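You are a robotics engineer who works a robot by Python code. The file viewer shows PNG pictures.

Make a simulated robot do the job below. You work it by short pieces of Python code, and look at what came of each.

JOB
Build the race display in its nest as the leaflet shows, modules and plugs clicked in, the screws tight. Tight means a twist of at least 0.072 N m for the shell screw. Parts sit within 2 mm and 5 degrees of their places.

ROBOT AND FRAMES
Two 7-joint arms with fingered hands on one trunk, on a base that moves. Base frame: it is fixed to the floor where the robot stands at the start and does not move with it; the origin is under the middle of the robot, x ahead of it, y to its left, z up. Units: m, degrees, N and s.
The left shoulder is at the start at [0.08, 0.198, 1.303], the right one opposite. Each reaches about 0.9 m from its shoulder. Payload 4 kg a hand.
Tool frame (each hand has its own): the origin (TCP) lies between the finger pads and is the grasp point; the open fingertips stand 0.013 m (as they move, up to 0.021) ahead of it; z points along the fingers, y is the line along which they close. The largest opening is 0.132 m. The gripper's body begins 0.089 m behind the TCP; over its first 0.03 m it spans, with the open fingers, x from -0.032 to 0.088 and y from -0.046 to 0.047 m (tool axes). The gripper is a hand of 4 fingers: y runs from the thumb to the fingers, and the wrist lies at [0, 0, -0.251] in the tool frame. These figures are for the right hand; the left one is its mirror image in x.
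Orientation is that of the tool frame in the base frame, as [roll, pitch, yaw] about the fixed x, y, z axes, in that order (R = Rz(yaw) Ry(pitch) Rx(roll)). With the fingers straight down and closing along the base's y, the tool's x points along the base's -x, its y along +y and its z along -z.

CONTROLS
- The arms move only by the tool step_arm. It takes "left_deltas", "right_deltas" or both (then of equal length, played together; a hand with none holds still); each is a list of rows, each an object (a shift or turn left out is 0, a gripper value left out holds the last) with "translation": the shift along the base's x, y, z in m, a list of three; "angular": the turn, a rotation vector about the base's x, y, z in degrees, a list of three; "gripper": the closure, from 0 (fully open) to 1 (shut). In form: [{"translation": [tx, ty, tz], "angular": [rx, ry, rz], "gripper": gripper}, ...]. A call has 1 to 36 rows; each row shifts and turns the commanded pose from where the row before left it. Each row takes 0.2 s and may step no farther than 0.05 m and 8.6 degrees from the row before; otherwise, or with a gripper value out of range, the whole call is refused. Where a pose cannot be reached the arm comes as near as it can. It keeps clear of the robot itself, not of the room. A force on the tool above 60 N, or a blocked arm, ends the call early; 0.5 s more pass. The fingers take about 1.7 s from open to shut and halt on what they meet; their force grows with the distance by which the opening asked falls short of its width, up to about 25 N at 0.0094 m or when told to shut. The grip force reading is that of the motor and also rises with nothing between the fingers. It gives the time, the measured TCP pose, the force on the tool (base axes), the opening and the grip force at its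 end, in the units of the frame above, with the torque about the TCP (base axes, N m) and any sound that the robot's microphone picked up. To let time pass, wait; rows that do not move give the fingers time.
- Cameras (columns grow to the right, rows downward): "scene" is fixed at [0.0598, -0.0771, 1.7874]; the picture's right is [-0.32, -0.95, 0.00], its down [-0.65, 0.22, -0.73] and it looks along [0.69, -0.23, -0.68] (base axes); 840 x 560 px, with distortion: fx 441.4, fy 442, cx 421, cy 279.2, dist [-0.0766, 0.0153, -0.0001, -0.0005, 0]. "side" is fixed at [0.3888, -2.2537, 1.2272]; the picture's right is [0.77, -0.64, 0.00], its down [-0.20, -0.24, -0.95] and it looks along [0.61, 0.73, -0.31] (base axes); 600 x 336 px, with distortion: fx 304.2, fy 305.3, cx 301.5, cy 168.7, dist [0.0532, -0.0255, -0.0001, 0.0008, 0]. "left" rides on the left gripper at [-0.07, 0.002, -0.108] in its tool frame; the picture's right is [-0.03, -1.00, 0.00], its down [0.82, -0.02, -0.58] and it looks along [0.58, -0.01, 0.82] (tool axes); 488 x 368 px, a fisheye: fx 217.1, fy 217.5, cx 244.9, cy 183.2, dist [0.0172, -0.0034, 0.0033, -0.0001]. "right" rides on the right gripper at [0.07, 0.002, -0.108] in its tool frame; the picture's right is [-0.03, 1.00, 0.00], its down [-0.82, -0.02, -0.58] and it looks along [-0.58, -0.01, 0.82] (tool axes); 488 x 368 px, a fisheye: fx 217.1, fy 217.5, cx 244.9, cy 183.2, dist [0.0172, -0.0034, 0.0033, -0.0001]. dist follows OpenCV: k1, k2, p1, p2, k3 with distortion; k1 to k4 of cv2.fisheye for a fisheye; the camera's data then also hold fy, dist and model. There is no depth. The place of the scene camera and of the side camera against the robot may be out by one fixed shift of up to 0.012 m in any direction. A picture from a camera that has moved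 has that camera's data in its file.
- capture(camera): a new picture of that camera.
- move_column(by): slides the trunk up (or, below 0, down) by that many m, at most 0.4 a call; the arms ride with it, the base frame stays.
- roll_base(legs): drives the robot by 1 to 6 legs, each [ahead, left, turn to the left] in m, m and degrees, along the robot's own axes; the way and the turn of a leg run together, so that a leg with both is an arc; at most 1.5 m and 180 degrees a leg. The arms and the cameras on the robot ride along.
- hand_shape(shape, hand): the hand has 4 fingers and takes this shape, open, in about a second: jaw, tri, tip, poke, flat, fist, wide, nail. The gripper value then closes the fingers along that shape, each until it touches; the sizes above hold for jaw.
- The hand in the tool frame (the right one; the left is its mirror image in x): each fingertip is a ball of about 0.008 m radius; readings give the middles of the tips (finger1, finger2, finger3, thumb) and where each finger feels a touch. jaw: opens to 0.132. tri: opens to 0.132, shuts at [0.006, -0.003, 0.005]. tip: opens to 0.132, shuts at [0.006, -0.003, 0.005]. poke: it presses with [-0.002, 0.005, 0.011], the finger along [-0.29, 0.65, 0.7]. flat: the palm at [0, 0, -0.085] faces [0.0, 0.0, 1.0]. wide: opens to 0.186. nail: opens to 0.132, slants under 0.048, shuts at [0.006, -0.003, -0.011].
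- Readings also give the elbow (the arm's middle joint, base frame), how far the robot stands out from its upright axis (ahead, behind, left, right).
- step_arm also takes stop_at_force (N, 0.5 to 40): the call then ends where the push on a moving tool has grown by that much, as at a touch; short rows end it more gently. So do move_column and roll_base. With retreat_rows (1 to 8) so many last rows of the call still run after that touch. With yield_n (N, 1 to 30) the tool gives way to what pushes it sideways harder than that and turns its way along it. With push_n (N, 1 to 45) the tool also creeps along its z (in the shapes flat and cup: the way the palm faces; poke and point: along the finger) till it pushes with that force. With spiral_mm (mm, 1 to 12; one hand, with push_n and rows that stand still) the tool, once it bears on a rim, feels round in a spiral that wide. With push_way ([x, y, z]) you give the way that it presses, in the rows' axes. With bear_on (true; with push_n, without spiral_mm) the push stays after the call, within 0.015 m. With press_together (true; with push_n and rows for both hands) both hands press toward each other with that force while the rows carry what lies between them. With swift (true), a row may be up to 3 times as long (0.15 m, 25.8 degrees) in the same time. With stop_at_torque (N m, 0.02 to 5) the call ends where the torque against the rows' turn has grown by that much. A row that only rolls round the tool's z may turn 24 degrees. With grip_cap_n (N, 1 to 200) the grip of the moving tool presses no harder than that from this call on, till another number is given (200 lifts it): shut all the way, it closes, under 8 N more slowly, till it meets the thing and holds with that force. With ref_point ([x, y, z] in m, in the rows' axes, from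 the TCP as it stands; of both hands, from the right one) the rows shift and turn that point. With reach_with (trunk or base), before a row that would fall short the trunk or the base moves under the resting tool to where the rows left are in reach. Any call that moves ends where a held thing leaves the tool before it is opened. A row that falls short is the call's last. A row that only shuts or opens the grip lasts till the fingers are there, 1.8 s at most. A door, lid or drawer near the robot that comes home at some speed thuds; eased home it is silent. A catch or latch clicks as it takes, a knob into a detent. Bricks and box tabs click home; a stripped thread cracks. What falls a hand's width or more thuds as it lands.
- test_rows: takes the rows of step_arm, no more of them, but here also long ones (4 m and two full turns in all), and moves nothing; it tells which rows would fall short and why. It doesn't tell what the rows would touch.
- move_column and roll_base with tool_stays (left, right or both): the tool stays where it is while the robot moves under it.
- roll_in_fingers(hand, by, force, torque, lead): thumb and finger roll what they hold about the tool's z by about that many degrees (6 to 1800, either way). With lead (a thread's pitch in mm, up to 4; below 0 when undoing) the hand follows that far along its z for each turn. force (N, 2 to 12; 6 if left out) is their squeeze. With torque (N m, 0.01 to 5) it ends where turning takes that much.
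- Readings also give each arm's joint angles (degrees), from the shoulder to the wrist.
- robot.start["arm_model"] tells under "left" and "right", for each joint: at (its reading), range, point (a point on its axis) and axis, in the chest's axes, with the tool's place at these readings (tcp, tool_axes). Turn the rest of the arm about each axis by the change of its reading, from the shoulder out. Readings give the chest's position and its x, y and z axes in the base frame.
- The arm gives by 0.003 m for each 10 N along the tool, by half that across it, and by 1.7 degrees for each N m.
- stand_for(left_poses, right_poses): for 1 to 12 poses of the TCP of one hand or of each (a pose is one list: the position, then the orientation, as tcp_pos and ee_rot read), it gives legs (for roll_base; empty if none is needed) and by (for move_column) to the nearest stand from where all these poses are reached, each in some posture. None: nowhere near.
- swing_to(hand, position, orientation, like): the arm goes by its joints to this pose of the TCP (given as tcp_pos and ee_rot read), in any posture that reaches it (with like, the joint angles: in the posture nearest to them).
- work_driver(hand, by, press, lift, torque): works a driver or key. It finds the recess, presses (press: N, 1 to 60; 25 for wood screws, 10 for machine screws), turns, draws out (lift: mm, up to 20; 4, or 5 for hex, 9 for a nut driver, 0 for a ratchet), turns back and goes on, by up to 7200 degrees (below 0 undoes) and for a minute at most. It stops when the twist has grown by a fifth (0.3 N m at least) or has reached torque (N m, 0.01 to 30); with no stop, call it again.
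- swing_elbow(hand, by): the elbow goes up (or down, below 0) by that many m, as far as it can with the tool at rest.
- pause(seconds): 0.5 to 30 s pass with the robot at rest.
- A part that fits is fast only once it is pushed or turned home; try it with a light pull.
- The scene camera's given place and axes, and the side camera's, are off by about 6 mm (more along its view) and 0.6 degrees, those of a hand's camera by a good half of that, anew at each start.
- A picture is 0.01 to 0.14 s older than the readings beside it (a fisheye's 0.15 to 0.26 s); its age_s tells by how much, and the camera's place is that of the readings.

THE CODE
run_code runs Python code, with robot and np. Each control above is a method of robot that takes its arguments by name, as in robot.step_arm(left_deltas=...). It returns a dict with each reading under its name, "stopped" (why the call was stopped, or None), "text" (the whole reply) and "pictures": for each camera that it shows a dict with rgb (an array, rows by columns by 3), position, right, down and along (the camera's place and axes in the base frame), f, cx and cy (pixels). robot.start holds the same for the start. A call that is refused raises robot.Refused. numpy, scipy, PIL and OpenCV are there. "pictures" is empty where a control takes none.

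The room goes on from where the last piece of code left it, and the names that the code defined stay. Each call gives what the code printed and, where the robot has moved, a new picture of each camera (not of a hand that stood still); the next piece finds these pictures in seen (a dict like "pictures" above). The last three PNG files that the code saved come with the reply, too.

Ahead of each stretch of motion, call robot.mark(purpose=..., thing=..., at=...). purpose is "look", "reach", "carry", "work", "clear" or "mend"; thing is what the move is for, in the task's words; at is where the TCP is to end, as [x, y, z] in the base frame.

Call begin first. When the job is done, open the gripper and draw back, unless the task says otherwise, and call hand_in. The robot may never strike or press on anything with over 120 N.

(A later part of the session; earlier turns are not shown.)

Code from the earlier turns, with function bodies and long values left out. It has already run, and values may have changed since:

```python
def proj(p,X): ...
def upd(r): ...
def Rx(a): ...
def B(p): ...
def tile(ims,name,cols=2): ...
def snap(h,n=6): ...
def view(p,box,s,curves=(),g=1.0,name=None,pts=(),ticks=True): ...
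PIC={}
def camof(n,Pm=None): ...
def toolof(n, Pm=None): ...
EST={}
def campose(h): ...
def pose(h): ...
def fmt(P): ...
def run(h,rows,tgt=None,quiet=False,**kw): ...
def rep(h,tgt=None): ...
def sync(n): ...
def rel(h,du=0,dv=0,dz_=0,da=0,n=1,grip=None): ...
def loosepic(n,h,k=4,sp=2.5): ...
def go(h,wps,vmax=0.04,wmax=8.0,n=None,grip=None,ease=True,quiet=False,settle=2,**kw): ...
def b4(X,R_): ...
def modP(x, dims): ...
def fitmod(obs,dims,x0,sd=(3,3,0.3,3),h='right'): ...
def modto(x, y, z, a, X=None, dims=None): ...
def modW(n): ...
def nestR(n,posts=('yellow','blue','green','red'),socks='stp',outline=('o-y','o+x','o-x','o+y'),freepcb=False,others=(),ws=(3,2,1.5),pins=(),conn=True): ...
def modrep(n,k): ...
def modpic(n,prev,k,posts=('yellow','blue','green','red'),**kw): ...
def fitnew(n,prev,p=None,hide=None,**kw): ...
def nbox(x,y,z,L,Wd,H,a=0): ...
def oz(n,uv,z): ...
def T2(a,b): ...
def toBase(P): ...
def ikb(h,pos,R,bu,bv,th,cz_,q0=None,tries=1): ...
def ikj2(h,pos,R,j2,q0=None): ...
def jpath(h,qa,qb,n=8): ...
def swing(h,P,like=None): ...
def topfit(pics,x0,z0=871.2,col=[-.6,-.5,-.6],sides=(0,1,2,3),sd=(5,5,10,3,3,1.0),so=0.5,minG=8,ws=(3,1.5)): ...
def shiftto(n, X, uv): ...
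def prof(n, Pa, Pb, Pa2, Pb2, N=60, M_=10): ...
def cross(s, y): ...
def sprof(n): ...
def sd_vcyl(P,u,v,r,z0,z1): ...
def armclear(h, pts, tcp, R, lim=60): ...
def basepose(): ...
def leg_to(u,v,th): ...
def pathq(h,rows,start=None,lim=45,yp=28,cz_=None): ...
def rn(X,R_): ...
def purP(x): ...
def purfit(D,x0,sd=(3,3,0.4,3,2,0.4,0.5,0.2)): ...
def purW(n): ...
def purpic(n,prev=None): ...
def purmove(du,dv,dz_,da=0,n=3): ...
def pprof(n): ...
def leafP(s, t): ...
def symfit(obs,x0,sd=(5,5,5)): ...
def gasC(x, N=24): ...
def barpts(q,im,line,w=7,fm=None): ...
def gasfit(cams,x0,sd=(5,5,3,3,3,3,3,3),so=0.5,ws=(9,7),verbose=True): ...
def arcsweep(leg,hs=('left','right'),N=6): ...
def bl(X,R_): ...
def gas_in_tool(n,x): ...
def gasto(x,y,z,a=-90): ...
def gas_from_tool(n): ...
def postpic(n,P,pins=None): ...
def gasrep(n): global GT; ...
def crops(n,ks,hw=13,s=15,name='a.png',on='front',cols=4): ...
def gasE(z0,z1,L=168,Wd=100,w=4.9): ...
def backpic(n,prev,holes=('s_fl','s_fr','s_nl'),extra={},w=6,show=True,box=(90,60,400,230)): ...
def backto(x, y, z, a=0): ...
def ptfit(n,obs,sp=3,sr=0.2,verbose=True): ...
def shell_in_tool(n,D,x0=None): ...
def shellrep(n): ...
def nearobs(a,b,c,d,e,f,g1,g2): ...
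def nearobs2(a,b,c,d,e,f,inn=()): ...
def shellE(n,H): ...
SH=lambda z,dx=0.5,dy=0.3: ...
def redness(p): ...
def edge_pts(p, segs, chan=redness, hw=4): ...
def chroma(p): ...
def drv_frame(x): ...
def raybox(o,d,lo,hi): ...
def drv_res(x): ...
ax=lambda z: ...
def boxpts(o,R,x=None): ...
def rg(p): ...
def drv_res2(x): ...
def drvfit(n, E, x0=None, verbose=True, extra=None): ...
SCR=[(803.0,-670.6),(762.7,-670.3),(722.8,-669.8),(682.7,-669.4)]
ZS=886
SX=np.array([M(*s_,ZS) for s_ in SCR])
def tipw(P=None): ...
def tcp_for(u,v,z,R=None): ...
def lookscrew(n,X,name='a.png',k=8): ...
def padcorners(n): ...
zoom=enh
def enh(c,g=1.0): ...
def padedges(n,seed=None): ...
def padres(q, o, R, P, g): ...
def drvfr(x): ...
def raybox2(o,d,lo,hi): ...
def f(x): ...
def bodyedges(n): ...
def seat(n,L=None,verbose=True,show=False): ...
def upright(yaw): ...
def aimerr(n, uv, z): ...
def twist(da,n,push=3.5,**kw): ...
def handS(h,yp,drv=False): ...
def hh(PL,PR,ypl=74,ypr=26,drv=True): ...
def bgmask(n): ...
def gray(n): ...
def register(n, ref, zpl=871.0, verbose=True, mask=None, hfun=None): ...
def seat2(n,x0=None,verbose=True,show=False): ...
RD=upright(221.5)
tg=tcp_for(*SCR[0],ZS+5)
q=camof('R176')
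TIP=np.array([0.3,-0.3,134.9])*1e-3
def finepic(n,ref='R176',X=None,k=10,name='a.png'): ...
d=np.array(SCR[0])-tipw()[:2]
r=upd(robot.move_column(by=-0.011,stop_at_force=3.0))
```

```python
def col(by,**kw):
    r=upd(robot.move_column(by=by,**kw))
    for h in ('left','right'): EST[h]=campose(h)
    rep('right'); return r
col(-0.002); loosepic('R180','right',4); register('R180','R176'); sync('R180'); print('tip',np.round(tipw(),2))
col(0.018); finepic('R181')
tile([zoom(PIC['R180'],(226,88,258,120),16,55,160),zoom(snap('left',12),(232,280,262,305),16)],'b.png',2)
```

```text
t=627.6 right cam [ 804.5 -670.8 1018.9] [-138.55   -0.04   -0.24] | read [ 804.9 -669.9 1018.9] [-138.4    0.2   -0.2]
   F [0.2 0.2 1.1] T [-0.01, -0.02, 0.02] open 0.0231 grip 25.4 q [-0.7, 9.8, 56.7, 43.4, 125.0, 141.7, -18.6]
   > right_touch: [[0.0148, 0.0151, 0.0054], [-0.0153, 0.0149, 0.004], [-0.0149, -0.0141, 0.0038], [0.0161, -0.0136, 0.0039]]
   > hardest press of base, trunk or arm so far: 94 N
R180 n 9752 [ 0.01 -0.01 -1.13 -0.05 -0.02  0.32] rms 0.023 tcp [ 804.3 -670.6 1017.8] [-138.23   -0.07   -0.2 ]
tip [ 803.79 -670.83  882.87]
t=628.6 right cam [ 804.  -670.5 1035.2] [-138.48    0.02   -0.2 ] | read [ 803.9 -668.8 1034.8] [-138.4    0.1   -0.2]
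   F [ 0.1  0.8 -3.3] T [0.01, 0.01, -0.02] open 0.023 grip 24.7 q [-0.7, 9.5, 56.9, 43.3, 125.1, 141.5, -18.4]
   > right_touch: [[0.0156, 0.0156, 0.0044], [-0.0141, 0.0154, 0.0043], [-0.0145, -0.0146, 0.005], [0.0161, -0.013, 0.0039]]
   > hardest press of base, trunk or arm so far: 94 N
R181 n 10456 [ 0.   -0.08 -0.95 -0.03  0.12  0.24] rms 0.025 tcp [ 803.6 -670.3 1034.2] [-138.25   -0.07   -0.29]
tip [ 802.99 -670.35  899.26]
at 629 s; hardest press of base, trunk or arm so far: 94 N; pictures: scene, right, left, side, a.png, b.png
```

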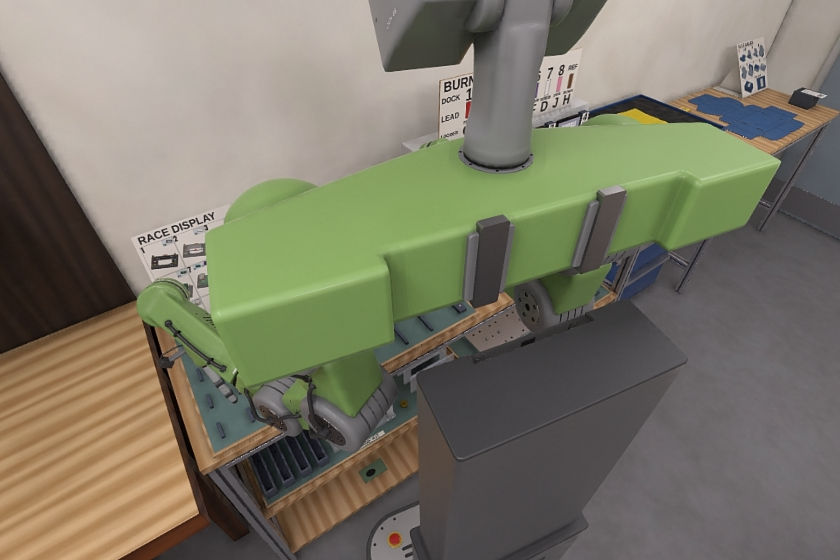

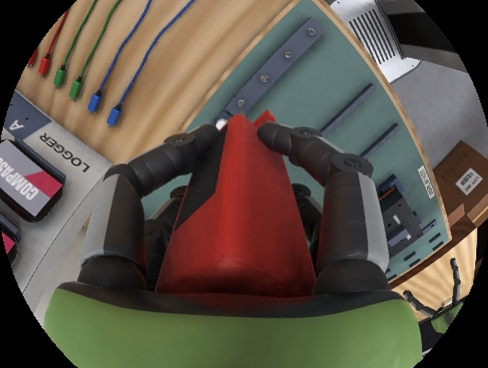

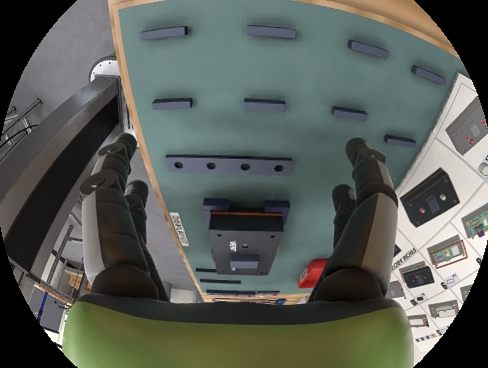

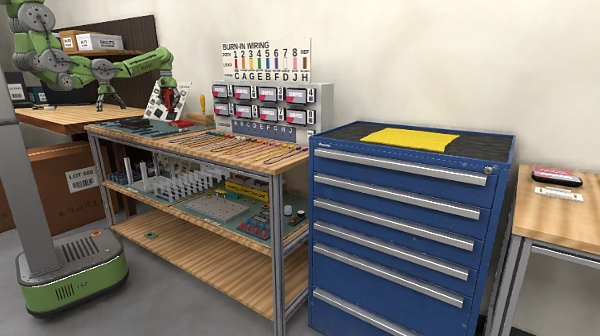

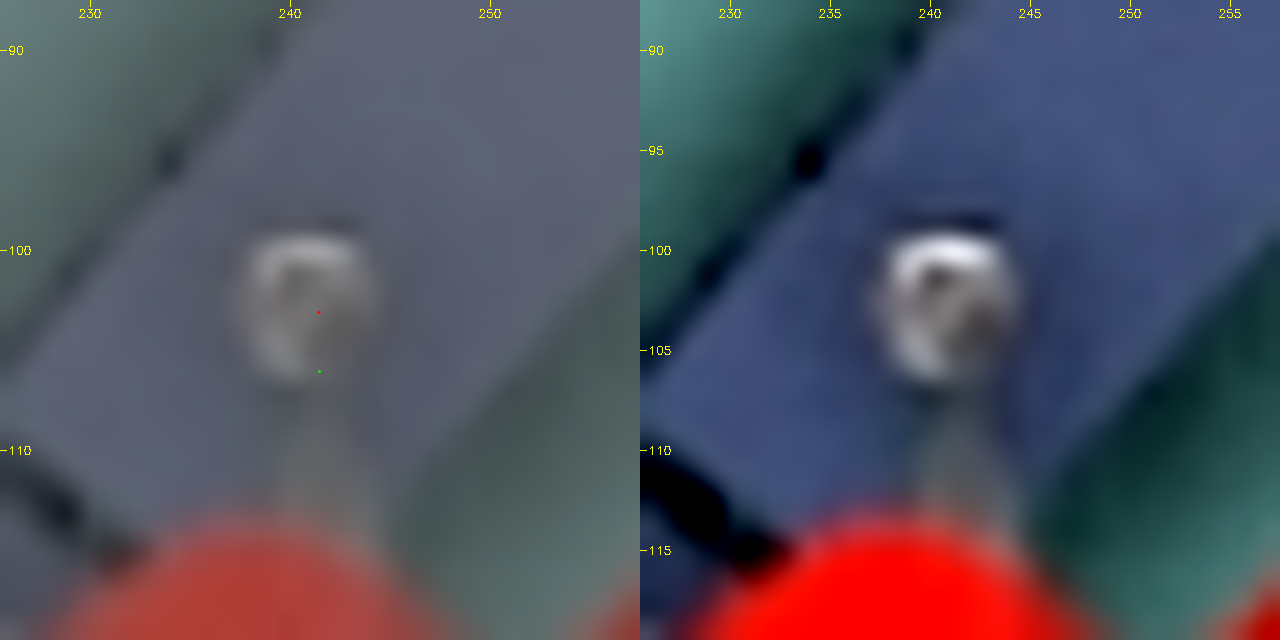

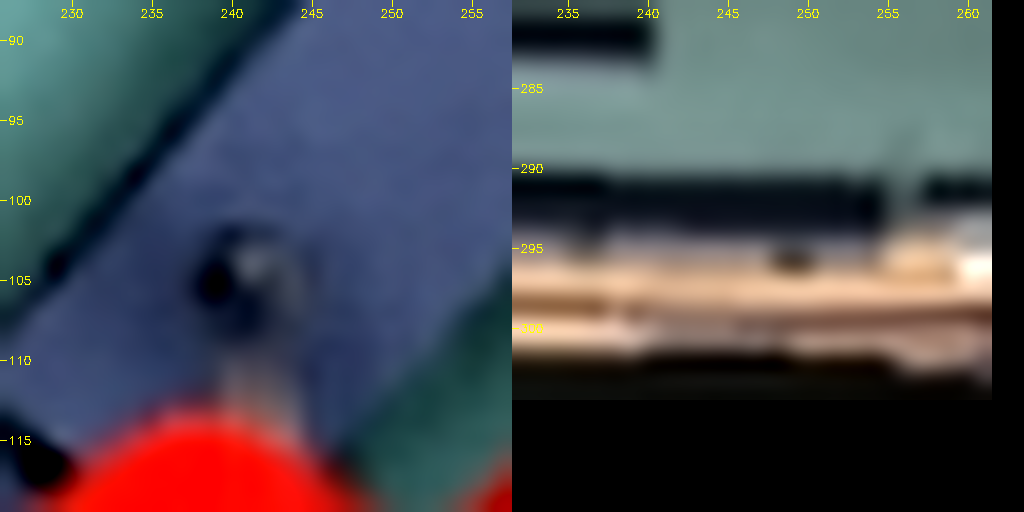

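```python
col(-0.019,stop_at_force=3.0); loosepic('R182','right',3); register('R182','R176'); sync('R182'); print('tip',np.round(tipw(),2))
r=col(-0.0048)
r=upd(robot.pause(seconds=0.6)); print([l for l in r['text'].split('\n') if l.startswith(('time','right_mean','right_wrist','heard'))])
for i in range(3):
    loosepic(f'R183{i}','right',1); print(PIC[f'R183{i}'].get('age_s'))
r=upd(robot.move_column(by=0.0025)); print([l for l in r['text'].split('\n') if l.startswith(('time','right_contact','right_wrist','heard'))])
EST['right']=campose('right'); loosepic('R184','right',4)
for n in ('R1830','R1831','R1832','R184'): register(n,'R176'); print('tip',np.round(tipw(toolof(n)),2))
seat2('R184')
tile([zoom(PIC[n],(230,94,254,118),16,55,160) for n in ('R182','R1830','R1831','R1832','R184')],'b.png',3)
```

```text
t=630.5 right cam [ 804.1 -671.1 1019.7] [-138.58   -0.07   -0.24] | read [ 804.8 -670.2 1018.7] [-138.6    0.    -0.3]
   F [-0.1 -0.1 -1.2] T [0.0, 0.02, -0.02] open 0.023 grip 25.1 q [-0.7, 9.9, 56.3, 43.7, 124.7, 142.1, -18.9]
   > right_touch: [[0.0156, 0.0149, 0.0058], [-0.0153, 0.0155, 0.0057], [-0.015, -0.0141, 0.0055], [0.0161, -0.0135, 0.0039]]
   > hardest press of base, trunk or arm so far: 94 N
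   > stopped: the force on the tool changed by as much as was asked; the commanded pose is now the measured one
R182 n 9871 [ 0.14 -0.   -1.94  0.04 -0.03  0.35] rms 0.023 tcp [ 804.  -670.7 1017.8] [-138.23   -0.02   -0.24]
tip [ 803.58 -670.78  882.92]
t=631.5 right cam [ 805.9 -670.2 1017.6] [-138.53    0.05   -0.07] | read [ 805.1 -670.2 1017.3] [-138.4    0.2    0. ]
   F [-0.8 -0.2  5.5] T [0.01, 0.12, 0.06] open 0.0231 grip 25.6 q [-0.7, 10.3, 55.9, 44.1, 124.5, 142.3, -19.1]
   > right_touch: [[0.0151, 0.015, 0.0052], [-0.0146, 0.0149, 0.0042], [-0.0155, -0.0146, 0.0047], [0.0151, -0.014, 0.0038]]
   > hardest press of base, trunk or arm so far: 94 N
['time: 632.5', 'right_mean force: [-0.54, -0.08, 4.09]', 'right_wrist_torque: [-0.01, 0.08, 0.03]']
0.232
0.228
0.215
['time: 633.7', 'right_contact_force: [-0.1, -0.2, 1.9]', 'right_wrist_torque: [0.01, 0.04, -0.01]']
R1830 n 9651 [-0.01 -0.16 -0.72 -0.17  0.09  0.28] rms 0.024 tcp [ 805.  -670.1 1016.5] [-138.21   -0.1    -0.07]
tip [ 804.64 -670.6   881.65]
R1831 n 9649 [ 0.   -0.18 -0.57 -0.14  0.1   0.29] rms 0.025 tcp [ 805.  -670.1 1016.7] [-138.2    -0.08   -0.08]
tip [ 804.69 -670.52  881.82]
R1832 n 9665 [-0.01 -0.18 -0.8  -0.17  0.12  0.29] rms 0.024 tcp [ 804.9 -670.1 1016.5] [-138.21   -0.1    -0.08]
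tip [ 804.6  -670.59  881.57]
R184 n 9621 [-0.01 -0.11 -0.04 -0.13  0.11  0.23] rms 0.022 tcp [ 804.5 -670.  1016.5] [-138.22   -0.13   -0.13]
tip [ 804.   -670.43  881.61]
R184 [  0.45   0.51 -86.42   0.05  -0.03 -45.62] med res 0.14 tip [  0.6   0.6 134.7] px [242.2 105.9]
at 634 s; hardest press of base, trunk or arm so far: 94 N; pictures: scene, right, left, side, b.png
```

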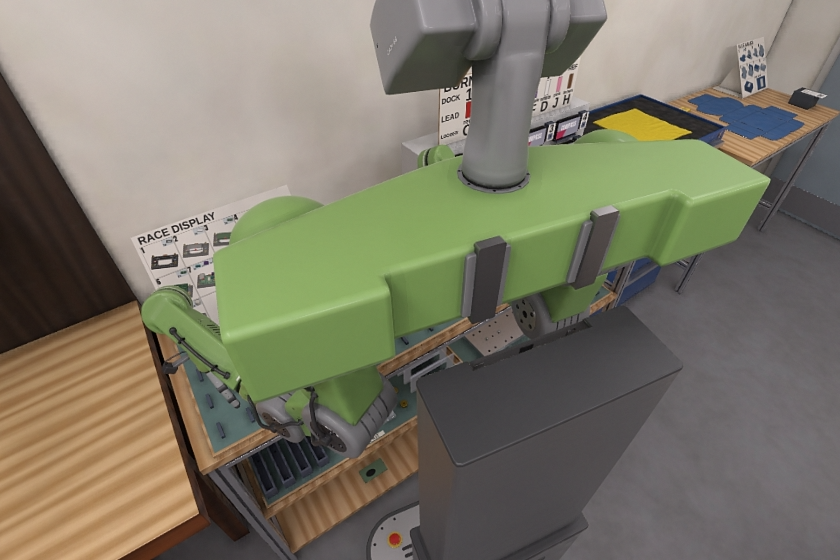

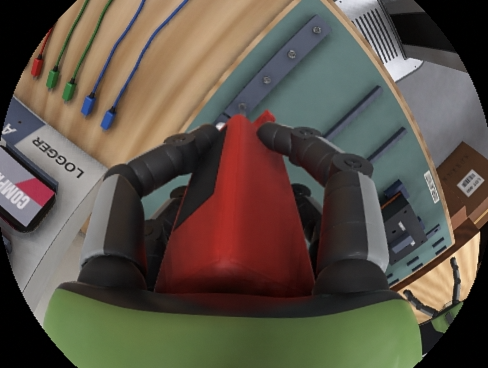

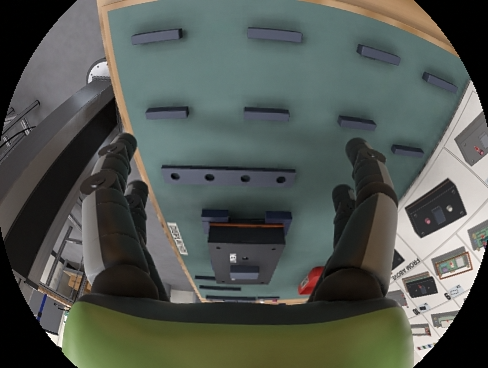

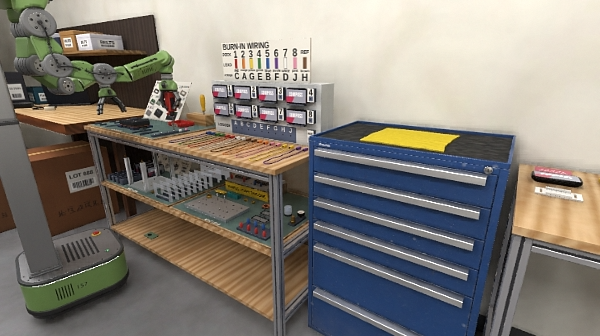

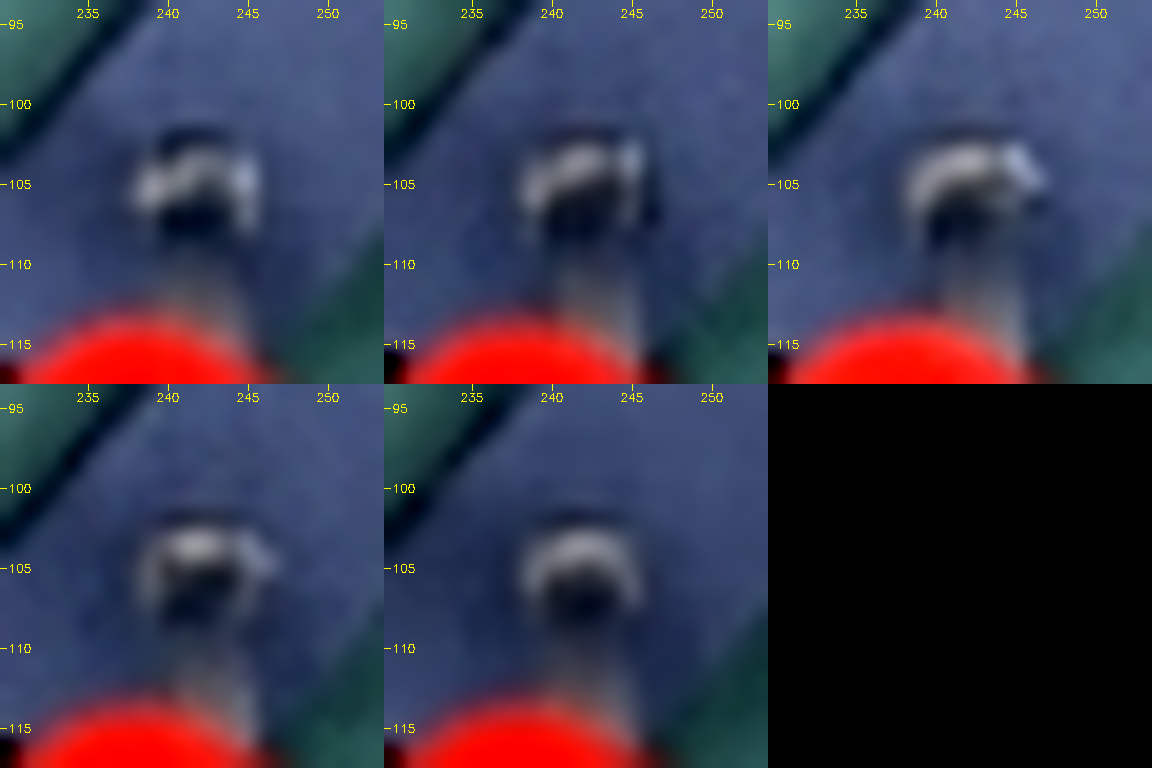

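```python
col(0.019,stop_at_force=25); finepic('R185')
tile([zoom(PIC['R184'],(226,88,258,120),16,55,160),zoom(snap('left',12),(232,280,262,305),16)],'b.png',2)
```

```text
t=639.2 right cam [ 805.  -671.  1035.3] [-138.44    0.     -0.23] | read [ 804.8 -669.5 1034.1] [-138.5    0.1   -0.3]
   F [ 0.2  0.9 -2.7] T [-0.01, -0.02, -0.01] open 0.0231 grip 24.9 q [-0.7, 9.7, 56.8, 43.4, 124.8, 141.9, -18.8]
   > right_touch: [[0.0153, 0.0146, 0.0046], [-0.0152, 0.014, 0.0056], [-0.0142, -0.0145, 0.0052], [0.0152, -0.0138, 0.0039]]
   > hardest press of base, trunk or arm so far: 94 N
R185 n 10443 [-0.01 -0.07 -1.15 -0.02  0.09  0.2 ] rms 0.025 tcp [ 804.6 -670.9 1034.1] [-138.24   -0.06   -0.3 ]
tip [ 804.04 -670.89  899.16]
at 639 s; hardest press of base, trunk or arm so far: 94 N; pictures: scene, right, left, side, a.png, b.png
```

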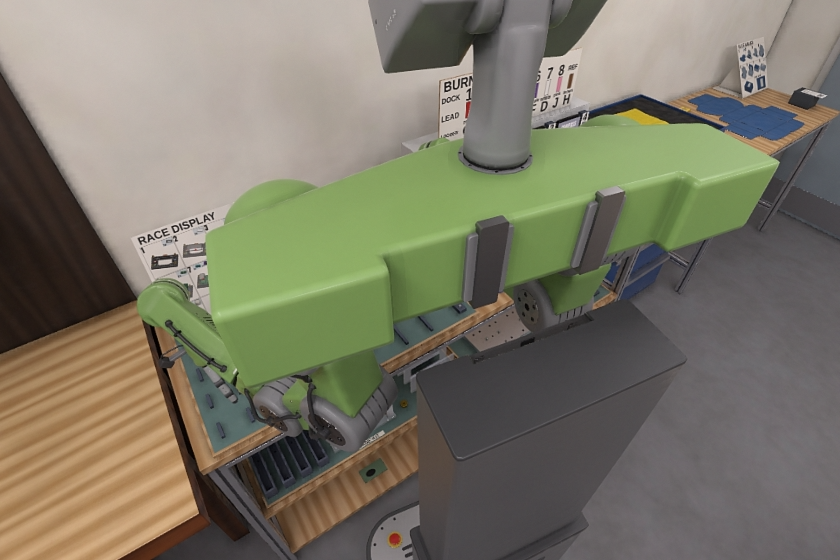

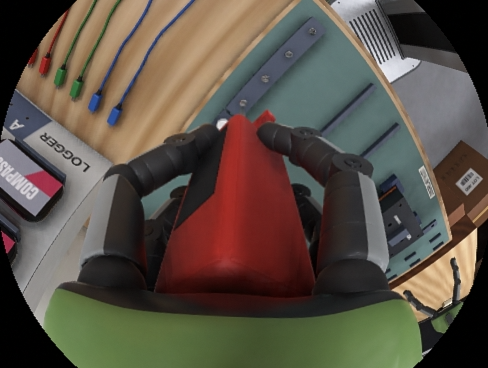

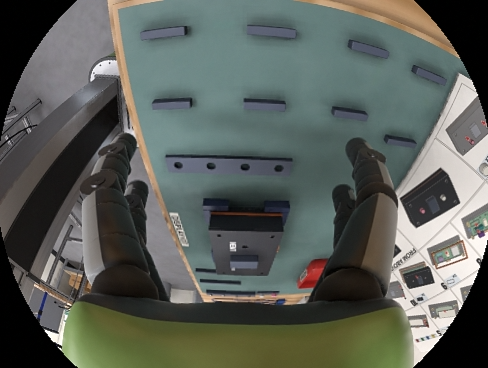

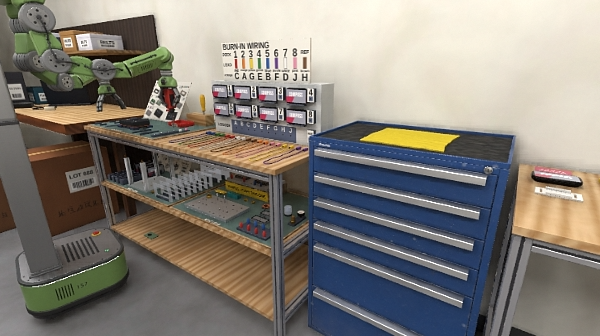

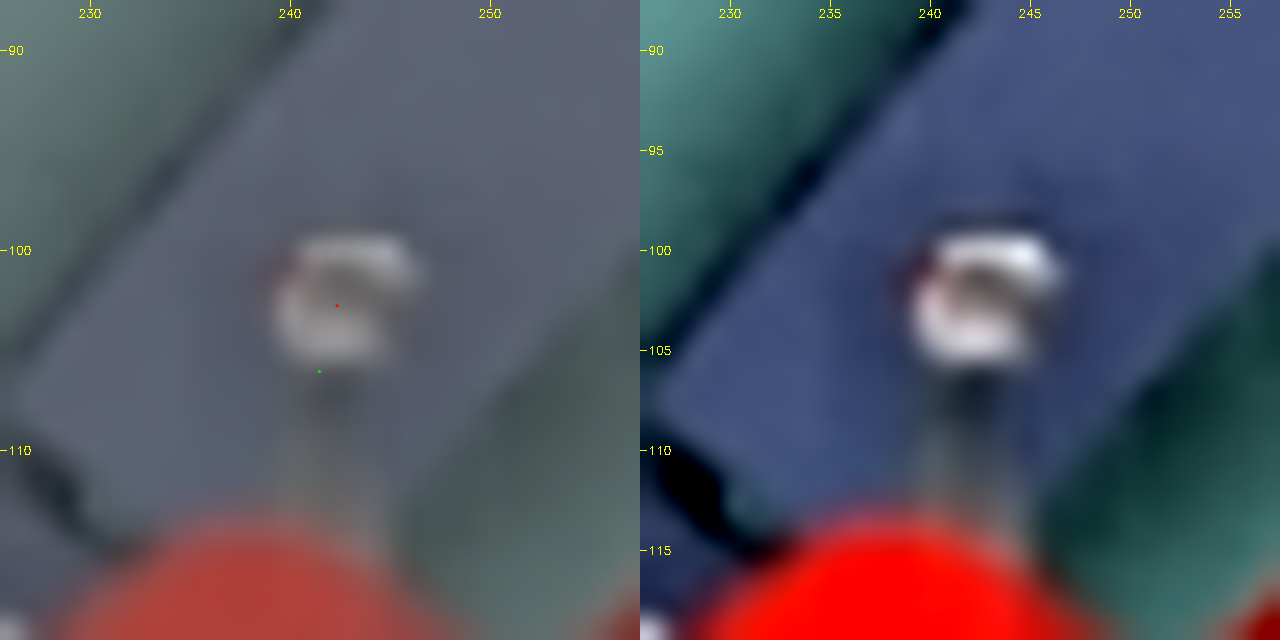

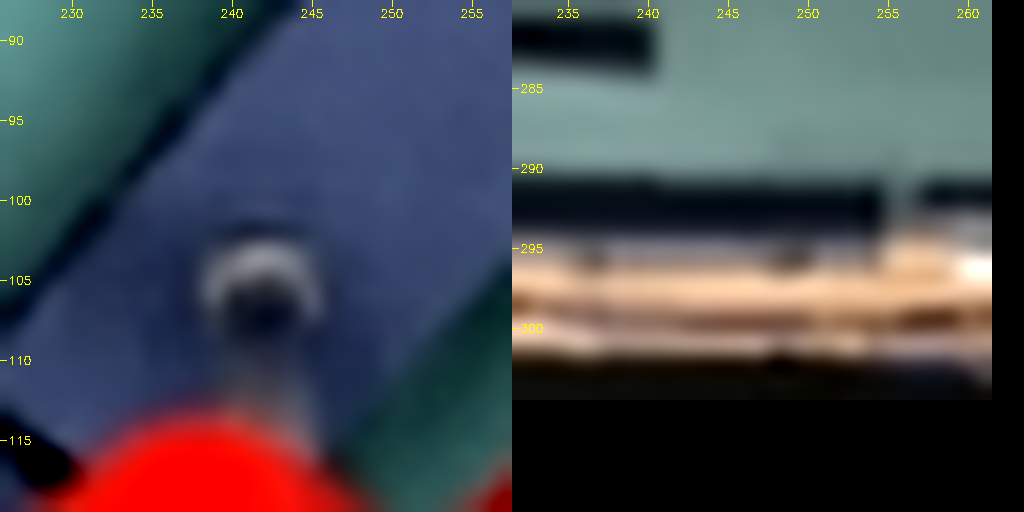

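```python
TIP=np.array([0.4,0.0,134.8])*1e-3
print(np.round(tipw(),2)); d=np.array(SCR[0])-tipw()[:2]-[0.2,0]
r=run('right',rel('right',d[0],d[1],0,n=1)+rel('right',n=2),quiet=True)
loosepic('R186','right',4); register('R186','R176'); sync('R186'); print('tip',np.round(tipw(),2))
```

```text
[ 803.76 -670.74  899.27]
R186 n 10623 [ 0.46 -0.01 -2.01  0.1  -0.05  0.36] rms 0.024 tcp [ 802.5 -671.  1034.1] [-138.23    0.03   -0.13]
tip [ 802.01 -670.95  899.32]
at 640 s; hardest press of base, trunk or arm so far: 94 N; pictures: scene, side
```

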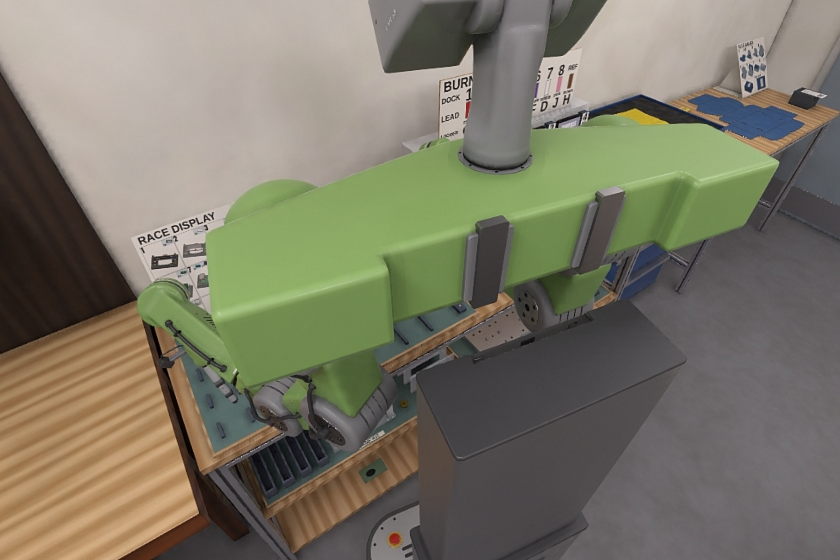

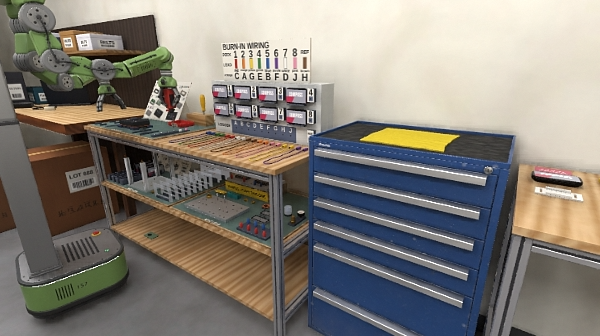

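```python
def stp(n,by,**kw):
    r=upd(robot.move_column(by=by,**kw)); EST['right']=campose('right'); loosepic(n,'right',4); register(n,'R176',verbose=False); sync(n)
    print(n,r['time'],'F',np.round(B(r['right_contact_force']),1),'tip',np.round(tipw(),2),r['stopped'])
stp('R187',-0.0205,stop_at_force=4.0)
if tipw()[2]>882.2:
    stp('R188',-0.0045); upd(robot.pause(seconds=0.5)); stp('R189',0.0042)
tile([zoom(PIC[n],(230,94,254,118),16,55,160) for n in ('R187','R188','R189') if n in PIC],'b.png',3)
```

```text
R187 642.2 F [-0.2 -0.5 -1.5] tip [ 802.52 -671.33  882.69] the force on the tool changed by as much as was asked; the commanded pose is now the measured one
R188 643.2 F [0.9 0.3 5. ] tip [ 803.92 -671.2   881.97] None
R189 646.1 F [-0.7 -0.2 -0.9] tip [ 802.62 -670.62  882.45] None
at 646 s; hardest press of base, trunk or arm so far: 94 N; pictures: scene, right, left, side, b.png
```

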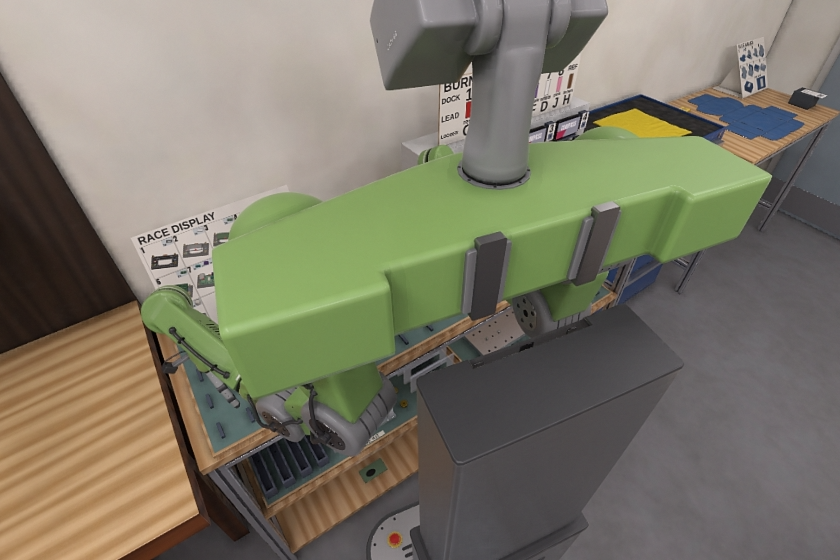

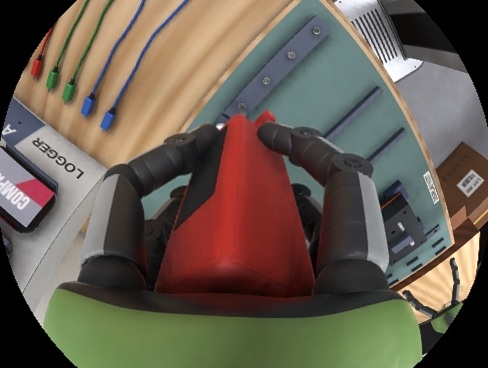

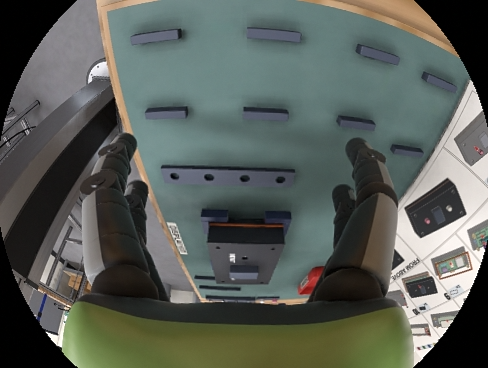

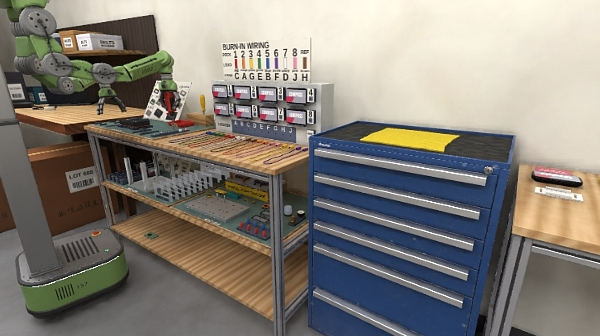

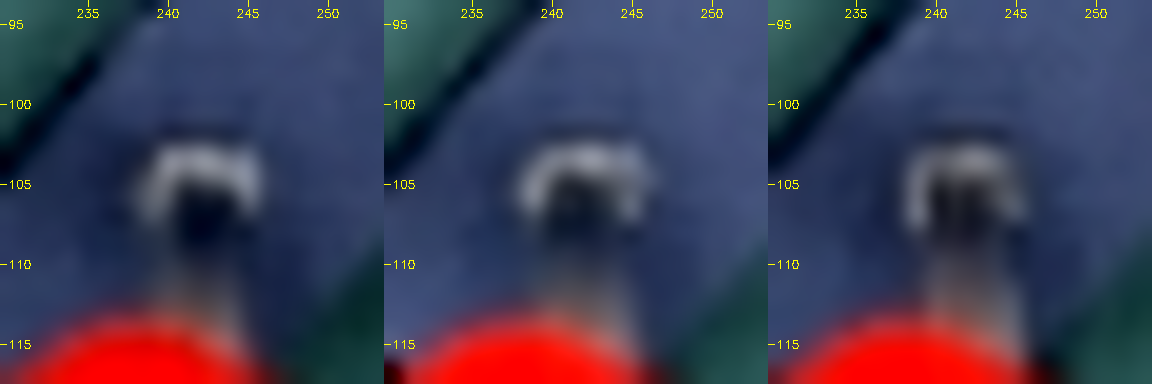

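```python
La=snap('left',10)
stp('R190',0.005,stop_at_force=25); loosepic('R190','right',12); register('R190','R176'); Lb=snap('left',10)
print(np.round(proj(camof('R189'),SX[0]),1),np.round(proj(camof('R190'),SX[0]),1))
tile([zoom(PIC[n],(230,94,254,118),16,55,160) for n in ('R189','R190')]+[zoom(L_,(232,288,256,305),16) for L_ in (La,Lb)],'b.png',2)
```

```text
R190 647.2 F [ 0.2  0.  -4.1] tip [ 801.71 -670.53  886.65] None
R190 n 9934 [ 0.31 -0.01 -0.96  0.   -0.07  0.27] rms 0.022 tcp [ 802.2 -670.6 1021.4] [-138.24    0.05   -0.15]
[[241.5 107.1]] [[241.  106.7]]
at 647 s; hardest press of base, trunk or arm so far: 94 N; pictures: scene, right, left, side, b.png
```

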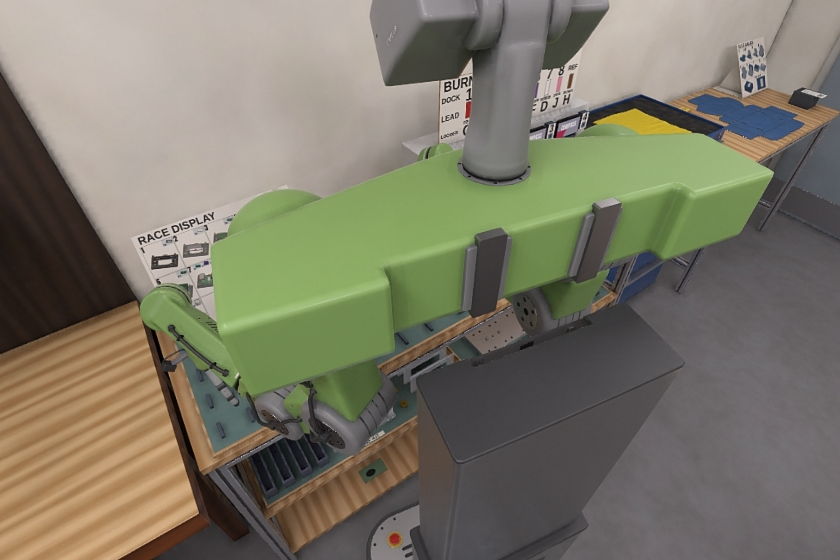

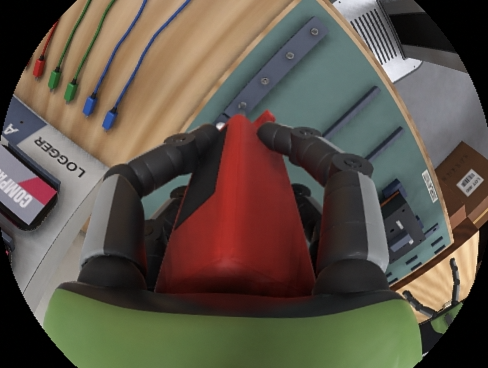

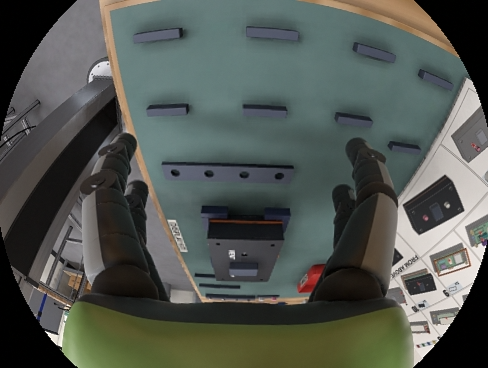

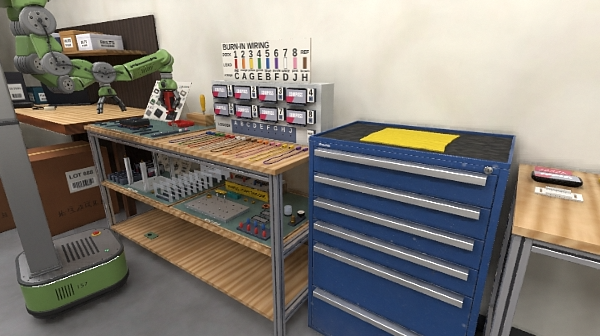

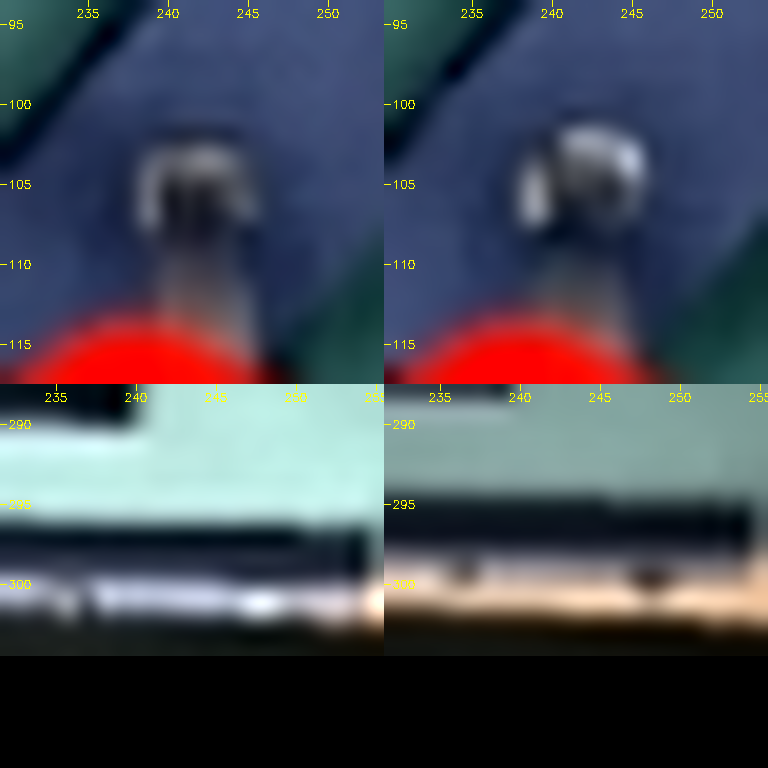

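```python
for n,p in PIC.items():
    T=p.get('tips')
    if T is not None and (np.abs(np.abs(T[:,0])-0.018).max()>0.004 or np.abs(T[:,2]-0.005).max()>0.004): print(n,np.round(T*1000).tolist())
c=[(round(float(np.abs(p['tips'][:,1]).mean()*1000),1),n) for n,p in PIC.items() if p.get('tips') is not None and np.abs(p['tips'][:,1]).mean()<0.016]; print(sorted(c))
```

```text
R4 [[18.0, 39.0, 1.0], [-18.0, 39.0, -0.0], [-18.0, -38.0, -0.0], [18.0, -39.0, 0.0]]
R5 [[18.0, 39.0, 1.0], [-18.0, 39.0, -0.0], [-18.0, -38.0, -0.0], [18.0, -39.0, 0.0]]
R6 [[18.0, 30.0, -6.0], [-18.0, 29.0, -6.0], [-18.0, -29.0, -5.0], [18.0, -33.0, -4.0]]
R7 [[18.0, 39.0, -1.0], [-18.0, 39.0, -1.0], [-18.0, -40.0, -2.0], [18.0, -38.0, -1.0]]
R8 [[18.0, 39.0, -1.0], [-18.0, 39.0, -1.0], [-18.0, -39.0, -1.0], [18.0, -38.0, -1.0]]
R9 [[18.0, 39.0, -1.0], [-18.0, 39.0, -1.0], [-18.0, -39.0, -1.0], [18.0, -38.0, -1.0]]
R10 [[18.0, 31.0, -10.0], [-18.0, 32.0, -10.0], [-19.0, -30.0, -10.0], [18.0, -33.0, -9.0]]
R11 [[18.0, 36.0, -6.0], [-18.0, 36.0, -5.0], [-18.0, -36.0, -5.0], [18.0, -36.0, -6.0]]
R12 [[19.0, 34.0, -8.0], [-18.0, 35.0, -8.0], [-19.0, -33.0, -8.0], [19.0, -34.0, -7.0]]
R13 [[18.0, 31.0, -10.0], [-18.0, 32.0, -10.0], [-19.0, -30.0, -10.0], [18.0, -31.0, -9.0]]
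R14 [[18.0, 31.0, -10.0], [-18.0, 30.0, -10.0], [-19.0, -30.0, -10.0], [18.0, -31.0, -9.0]]
R15 [[18.0, 30.0, -9.0], [-18.0, 30.0, -10.0], [-19.0, -30.0, -10.0], [18.0, -31.0, -9.0]]
R16 [[18.0, 30.0, -9.0], [-18.0, 30.0, -10.0], [-19.0, -30.0, -10.0], [18.0, -31.0, -9.0]]
R17 [[18.0, 30.0, -9.0], [-18.0, 30.0, -10.0], [-19.0, -30.0, -10.0], [18.0, -31.0, -9.0]]
R18 [[18.0, 30.0, -9.0], [-18.0, 30.0, -10.0], [-19.0, -30.0, -10.0], [18.0, -31.0, -9.0]]
R19 [[18.0, 30.0, -9.0], [-18.0, 30.0, -10.0], [-19.0, -30.0, -10.0], [18.0, -31.0, -9.0]]
R20 [[18.0, 30.0, -9.0], [-18.0, 30.0, -10.0], [-19.0, -30.0, -10.0], [18.0, -31.0, -9.0]]
R21 [[18.0, 34.0, -6.0], [-18.0, 35.0, -7.0], [-18.0, -35.0, -7.0], [18.0, -34.0, -7.0]]
R22 [[18.0, 34.0, -6.0], [-18.0, 35.0, -7.0], [-18.0, -35.0, -7.0], [18.0, -34.0, -7.0]]
R23 [[18.0, 34.0, -6.0], [-18.0, 35.0, -7.0], [-18.0, -35.0, -7.0], [18.0, -34.0, -7.0]]
R24 [[19.0, 31.0, -10.0], [-19.0, 32.0, -10.0], [-18.0, -31.0, -10.0], [18.0, -31.0, -9.0]]
R25 [[19.0, 31.0, -10.0], [-19.0, 32.0, -10.0], [-18.0, -30.0, -10.0], [18.0, -31.0, -9.0]]
R26 [[19.0, 31.0, -10.0], [-19.0, 32.0, -10.0], [-18.0, -30.0, -10.0], [18.0, -31.0, -9.0]]
R27 [[19.0, 31.0, -10.0], [-18.0, 24.0, -12.0], [-18.0, -24.0, -12.0], [18.0, -32.0, -11.0]]
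R28 [[19.0, 31.0, -9.0], [-18.0, 24.0, -12.0], [-18.0, -24.0, -12.0], [18.0, -32.0, -11.0]]
R29 [[18.0, 30.0, -10.0], [-18.0, 24.0, -12.0], [-18.0, -24.0, -12.0], [18.0, -32.0, -11.0]]
R30 [[18.0, 35.0, -7.0], [-18.0, 33.0, -7.0], [-18.0, -34.0, -8.0], [18.0, -34.0, -8.0]]
R35 [[18.0, 36.0, -6.0], [-18.0, 35.0, -7.0], [-19.0, -34.0, -7.0], [17.0, -35.0, -7.0]]
R36 [[18.0, 36.0, -6.0], [-18.0, 35.0, -7.0], [-19.0, -34.0, -7.0], [17.0, -35.0, -7.0]]
R37 [[19.0, 31.0, -10.0], [-18.0, 31.0, -11.0], [-18.0, -31.0, -10.0], [18.0, -31.0, -7.0]]
R38 [[19.0, 31.0, -11.0], [-18.0, 31.0, -11.0], [-18.0, -31.0, -10.0], [18.0, -31.0, -7.0]]
R39 [[19.0, 31.0, -11.0], [-18.0, 31.0, -11.0], [-18.0, -31.0, -10.0], [18.0, -31.0, -7.0]]
R40 [[19.0, 31.0, -11.0], [-18.0, 32.0, -9.0], [-18.0, -31.0, -10.0], [18.0, -31.0, -7.0]]
R41 [[19.0, 31.0, -11.0], [-18.0, 32.0, -9.0], [-18.0, -31.0, -10.0], [18.0, -31.0, -7.0]]
R42 [[19.0, 31.0, -11.0], [-18.0, 30.0, -11.0], [-18.0, -31.0, -10.0], [18.0, -32.0, -8.0]]
R43 [[19.0, 31.0, -11.0], [-18.0, 30.0, -11.0], [-17.0, -31.0, -12.0], [18.0, -31.0, -8.0]]
R44 [[18.0, 31.0, -10.0], [-18.0, 31.0, -10.0], [-17.0, -31.0, -12.0], [17.0, -31.0, -9.0]]
R45 [[18.0, 33.0, -7.0], [-18.0, 35.0, -7.0], [-18.0, -35.0, -8.0], [17.0, -35.0, -7.0]]
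L4 [[-17.0, 21.0, -12.0], [18.0, 20.0, -12.0], [18.0, -22.0, -10.0], [-18.0, -25.0, -10.0]]
R46 [[18.0, 33.0, -7.0], [-18.0, 35.0, -7.0], [-18.0, -35.0, -8.0], [17.0, -35.0, -7.0]]
L5 [[-18.0, 19.0, -11.0], [18.0, 19.0, -11.0], [18.0, -19.0, -10.0], [-19.0, -19.0, -11.0]]
L6 [[-18.0, 19.0, -11.0], [18.0, 19.0, -11.0], [18.0, -19.0, -10.0], [-19.0, -19.0, -11.0]]
L7 [[-18.0, 19.0, -11.0], [18.0, 19.0, -11.0], [18.0, -19.0, -10.0], [-19.0, -19.0, -11.0]]
L8 [[-18.0, 12.0, -12.0], [18.0, 7.0, -11.0], [18.0, -6.0, -11.0], [-18.0, -12.0, -11.0]]
L9 [[-18.0, 12.0, -10.0], [18.0, 7.0, -11.0], [18.0, -6.0, -11.0], [-18.0, -13.0, -11.0]]
L10 [[-18.0, 12.0, -10.0], [18.0, 7.0, -11.0], [18.0, -6.0, -11.0], [-18.0, -13.0, -11.0]]
L11 [[-19.0, 7.0, -12.0], [18.0, 6.0, -10.0], [18.0, -6.0, -9.0], [-18.0, -10.0, -11.0]]
[(4.8, 'R120'), (6.4, 'L20'), (6.5, 'R80'), (7.2, 'L11'), (7.2, 'R51'), (7.6, 'R52'), (8.7, 'R79'), (8.8, 'R73'), (9.0, 'L17'), (9.0, 'L18'), (9.0, 'L19'), (9.1, 'R56'), (9.1, 'R57'), (9.1, 'R58'), (9.2, 'L15'), (9.2, 'L16'), (9.2, 'R55'), (9.3, 'L8'), (9.4, 'L10'), (9.4, 'L33'), (9.4, 'L9'), (9.4, 'R74'), (9.4, 'R75'), (9.4, 'R82'), (9.5, 'L24'), (9.5, 'R63'), (9.5, 'R64'), (9.5, 'R65'), (9.5, 'R66'), (9.5, 'R67'), (9.5, 'R68'), (9.5, 'R81'), (9.5, 'R92'), (9.5, 'R93'), (9.5, 'R94'), (9.5, 'R95'), (9.5, 'R96'), (9.6, 'R78'), (9.6, 'R86'), (9.6, 'R87'), (9.6, 'R88'), (9.7, 'L25'), (9.7, 'L26'), (9.7, 'L27'), (9.7, 'L28'), (9.8, 'R59'), (9.8, 'R85'), (10.0, 'L34'), (10.0, 'L35'), (10.0, 'L36'), (10.2, 'R50'), (10.4, 'L14'), (11.4, 'R116'), (11.4, 'R137'), (11.4, 'R138'), (11.7, 'R141'), (11.8, 'R104'), (11.8, 'R105'), (11.8, 'R106'), (11.8, 'R107'), (11.8, 'R108'), (11.9, 'R139'), (11.9, 'R140'), (12.1, 'R112'), (12.1, 'R113'), (12.1, 'R114'), (12.1, 'R117'), (12.1, 'R118'),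 (12.1, 'R142'), (12.4, 'R115'), (12.8, 'R136'), (15.2, 'L37'), (15.3, 'L29'), (15.6, 'R97')]
at 647 s; hardest press of base, trunk or arm so far: 94 N; pictures: none, as the robot has not moved
```

```python
tile([view(camof(n),(150,100,340,250),4,g=0.6) for n in ('L5','L8','L11','R27','L20','L33')],'a.png',3)
for n in ('L5','L8','L11','R27','L20','L33'): print(n,fmt(toolof(n)),np.round(PIC[n]['tips']*1000,1).tolist())
```

```text
L5 [ 832.2 -148.5  897.5] [ -0.11 -20.31  -0.2 ] [[-17.7, 18.7, -11.0], [18.3, 19.4, -10.6], [18.0, -18.9, -9.9], [-18.7, -18.9, -10.8]]
L8 [ 833.8 -145.7  887.3] [ -0.2  -20.1   -0.36] [[-18.3, 12.4, -11.6], [18.1, 6.7, -11.1], [17.7, -6.2, -11.2], [-18.2, -11.8, -10.6]]
L11 [ 828.4 -177.9  944.7] [ -0.31 -19.82   0.13] [[-18.7, 7.0, -12.1], [18.0, 6.1, -10.0], [17.8, -5.6, -9.1], [-17.7, -9.9, -11.4]]
R27 [ 776.3 -305.8  893.1] [-90.89   0.29  -0.16] [[18.7, 30.8, -9.5], [-17.8, 23.9, -12.1], [-18.0, -23.8, -12.4], [18.5, -31.7, -10.6]]
L20 [ 793.4 -388.1  918.7] [-72.29 -25.29  -4.17] [[-18.3, 7.9, 6.3], [18.0, 6.6, 6.7], [17.7, -5.0, 5.8], [-17.5, -6.1, 5.2]]
L33 [ 699.8 -130.   899.8] [-114.9     9.69    0.2 ] [[-18.6, 4.7, 4.7], [18.2, 13.8, 5.0], [17.8, -12.9, 6.6], [-19.0, -6.4, 4.5]]
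at 647 s; hardest press of base, trunk or arm so far: 94 N; pictures: none, as the robot has not moved
```

```python
tile([view(camof(n),(165,120,325,260),4,g=0.6) for n in ('L5','L8','L11','R27','L20','L33')],'a.png',3)
```

```text
at 647 s; hardest press of base, trunk or arm so far: 94 N; pictures: a.png
```

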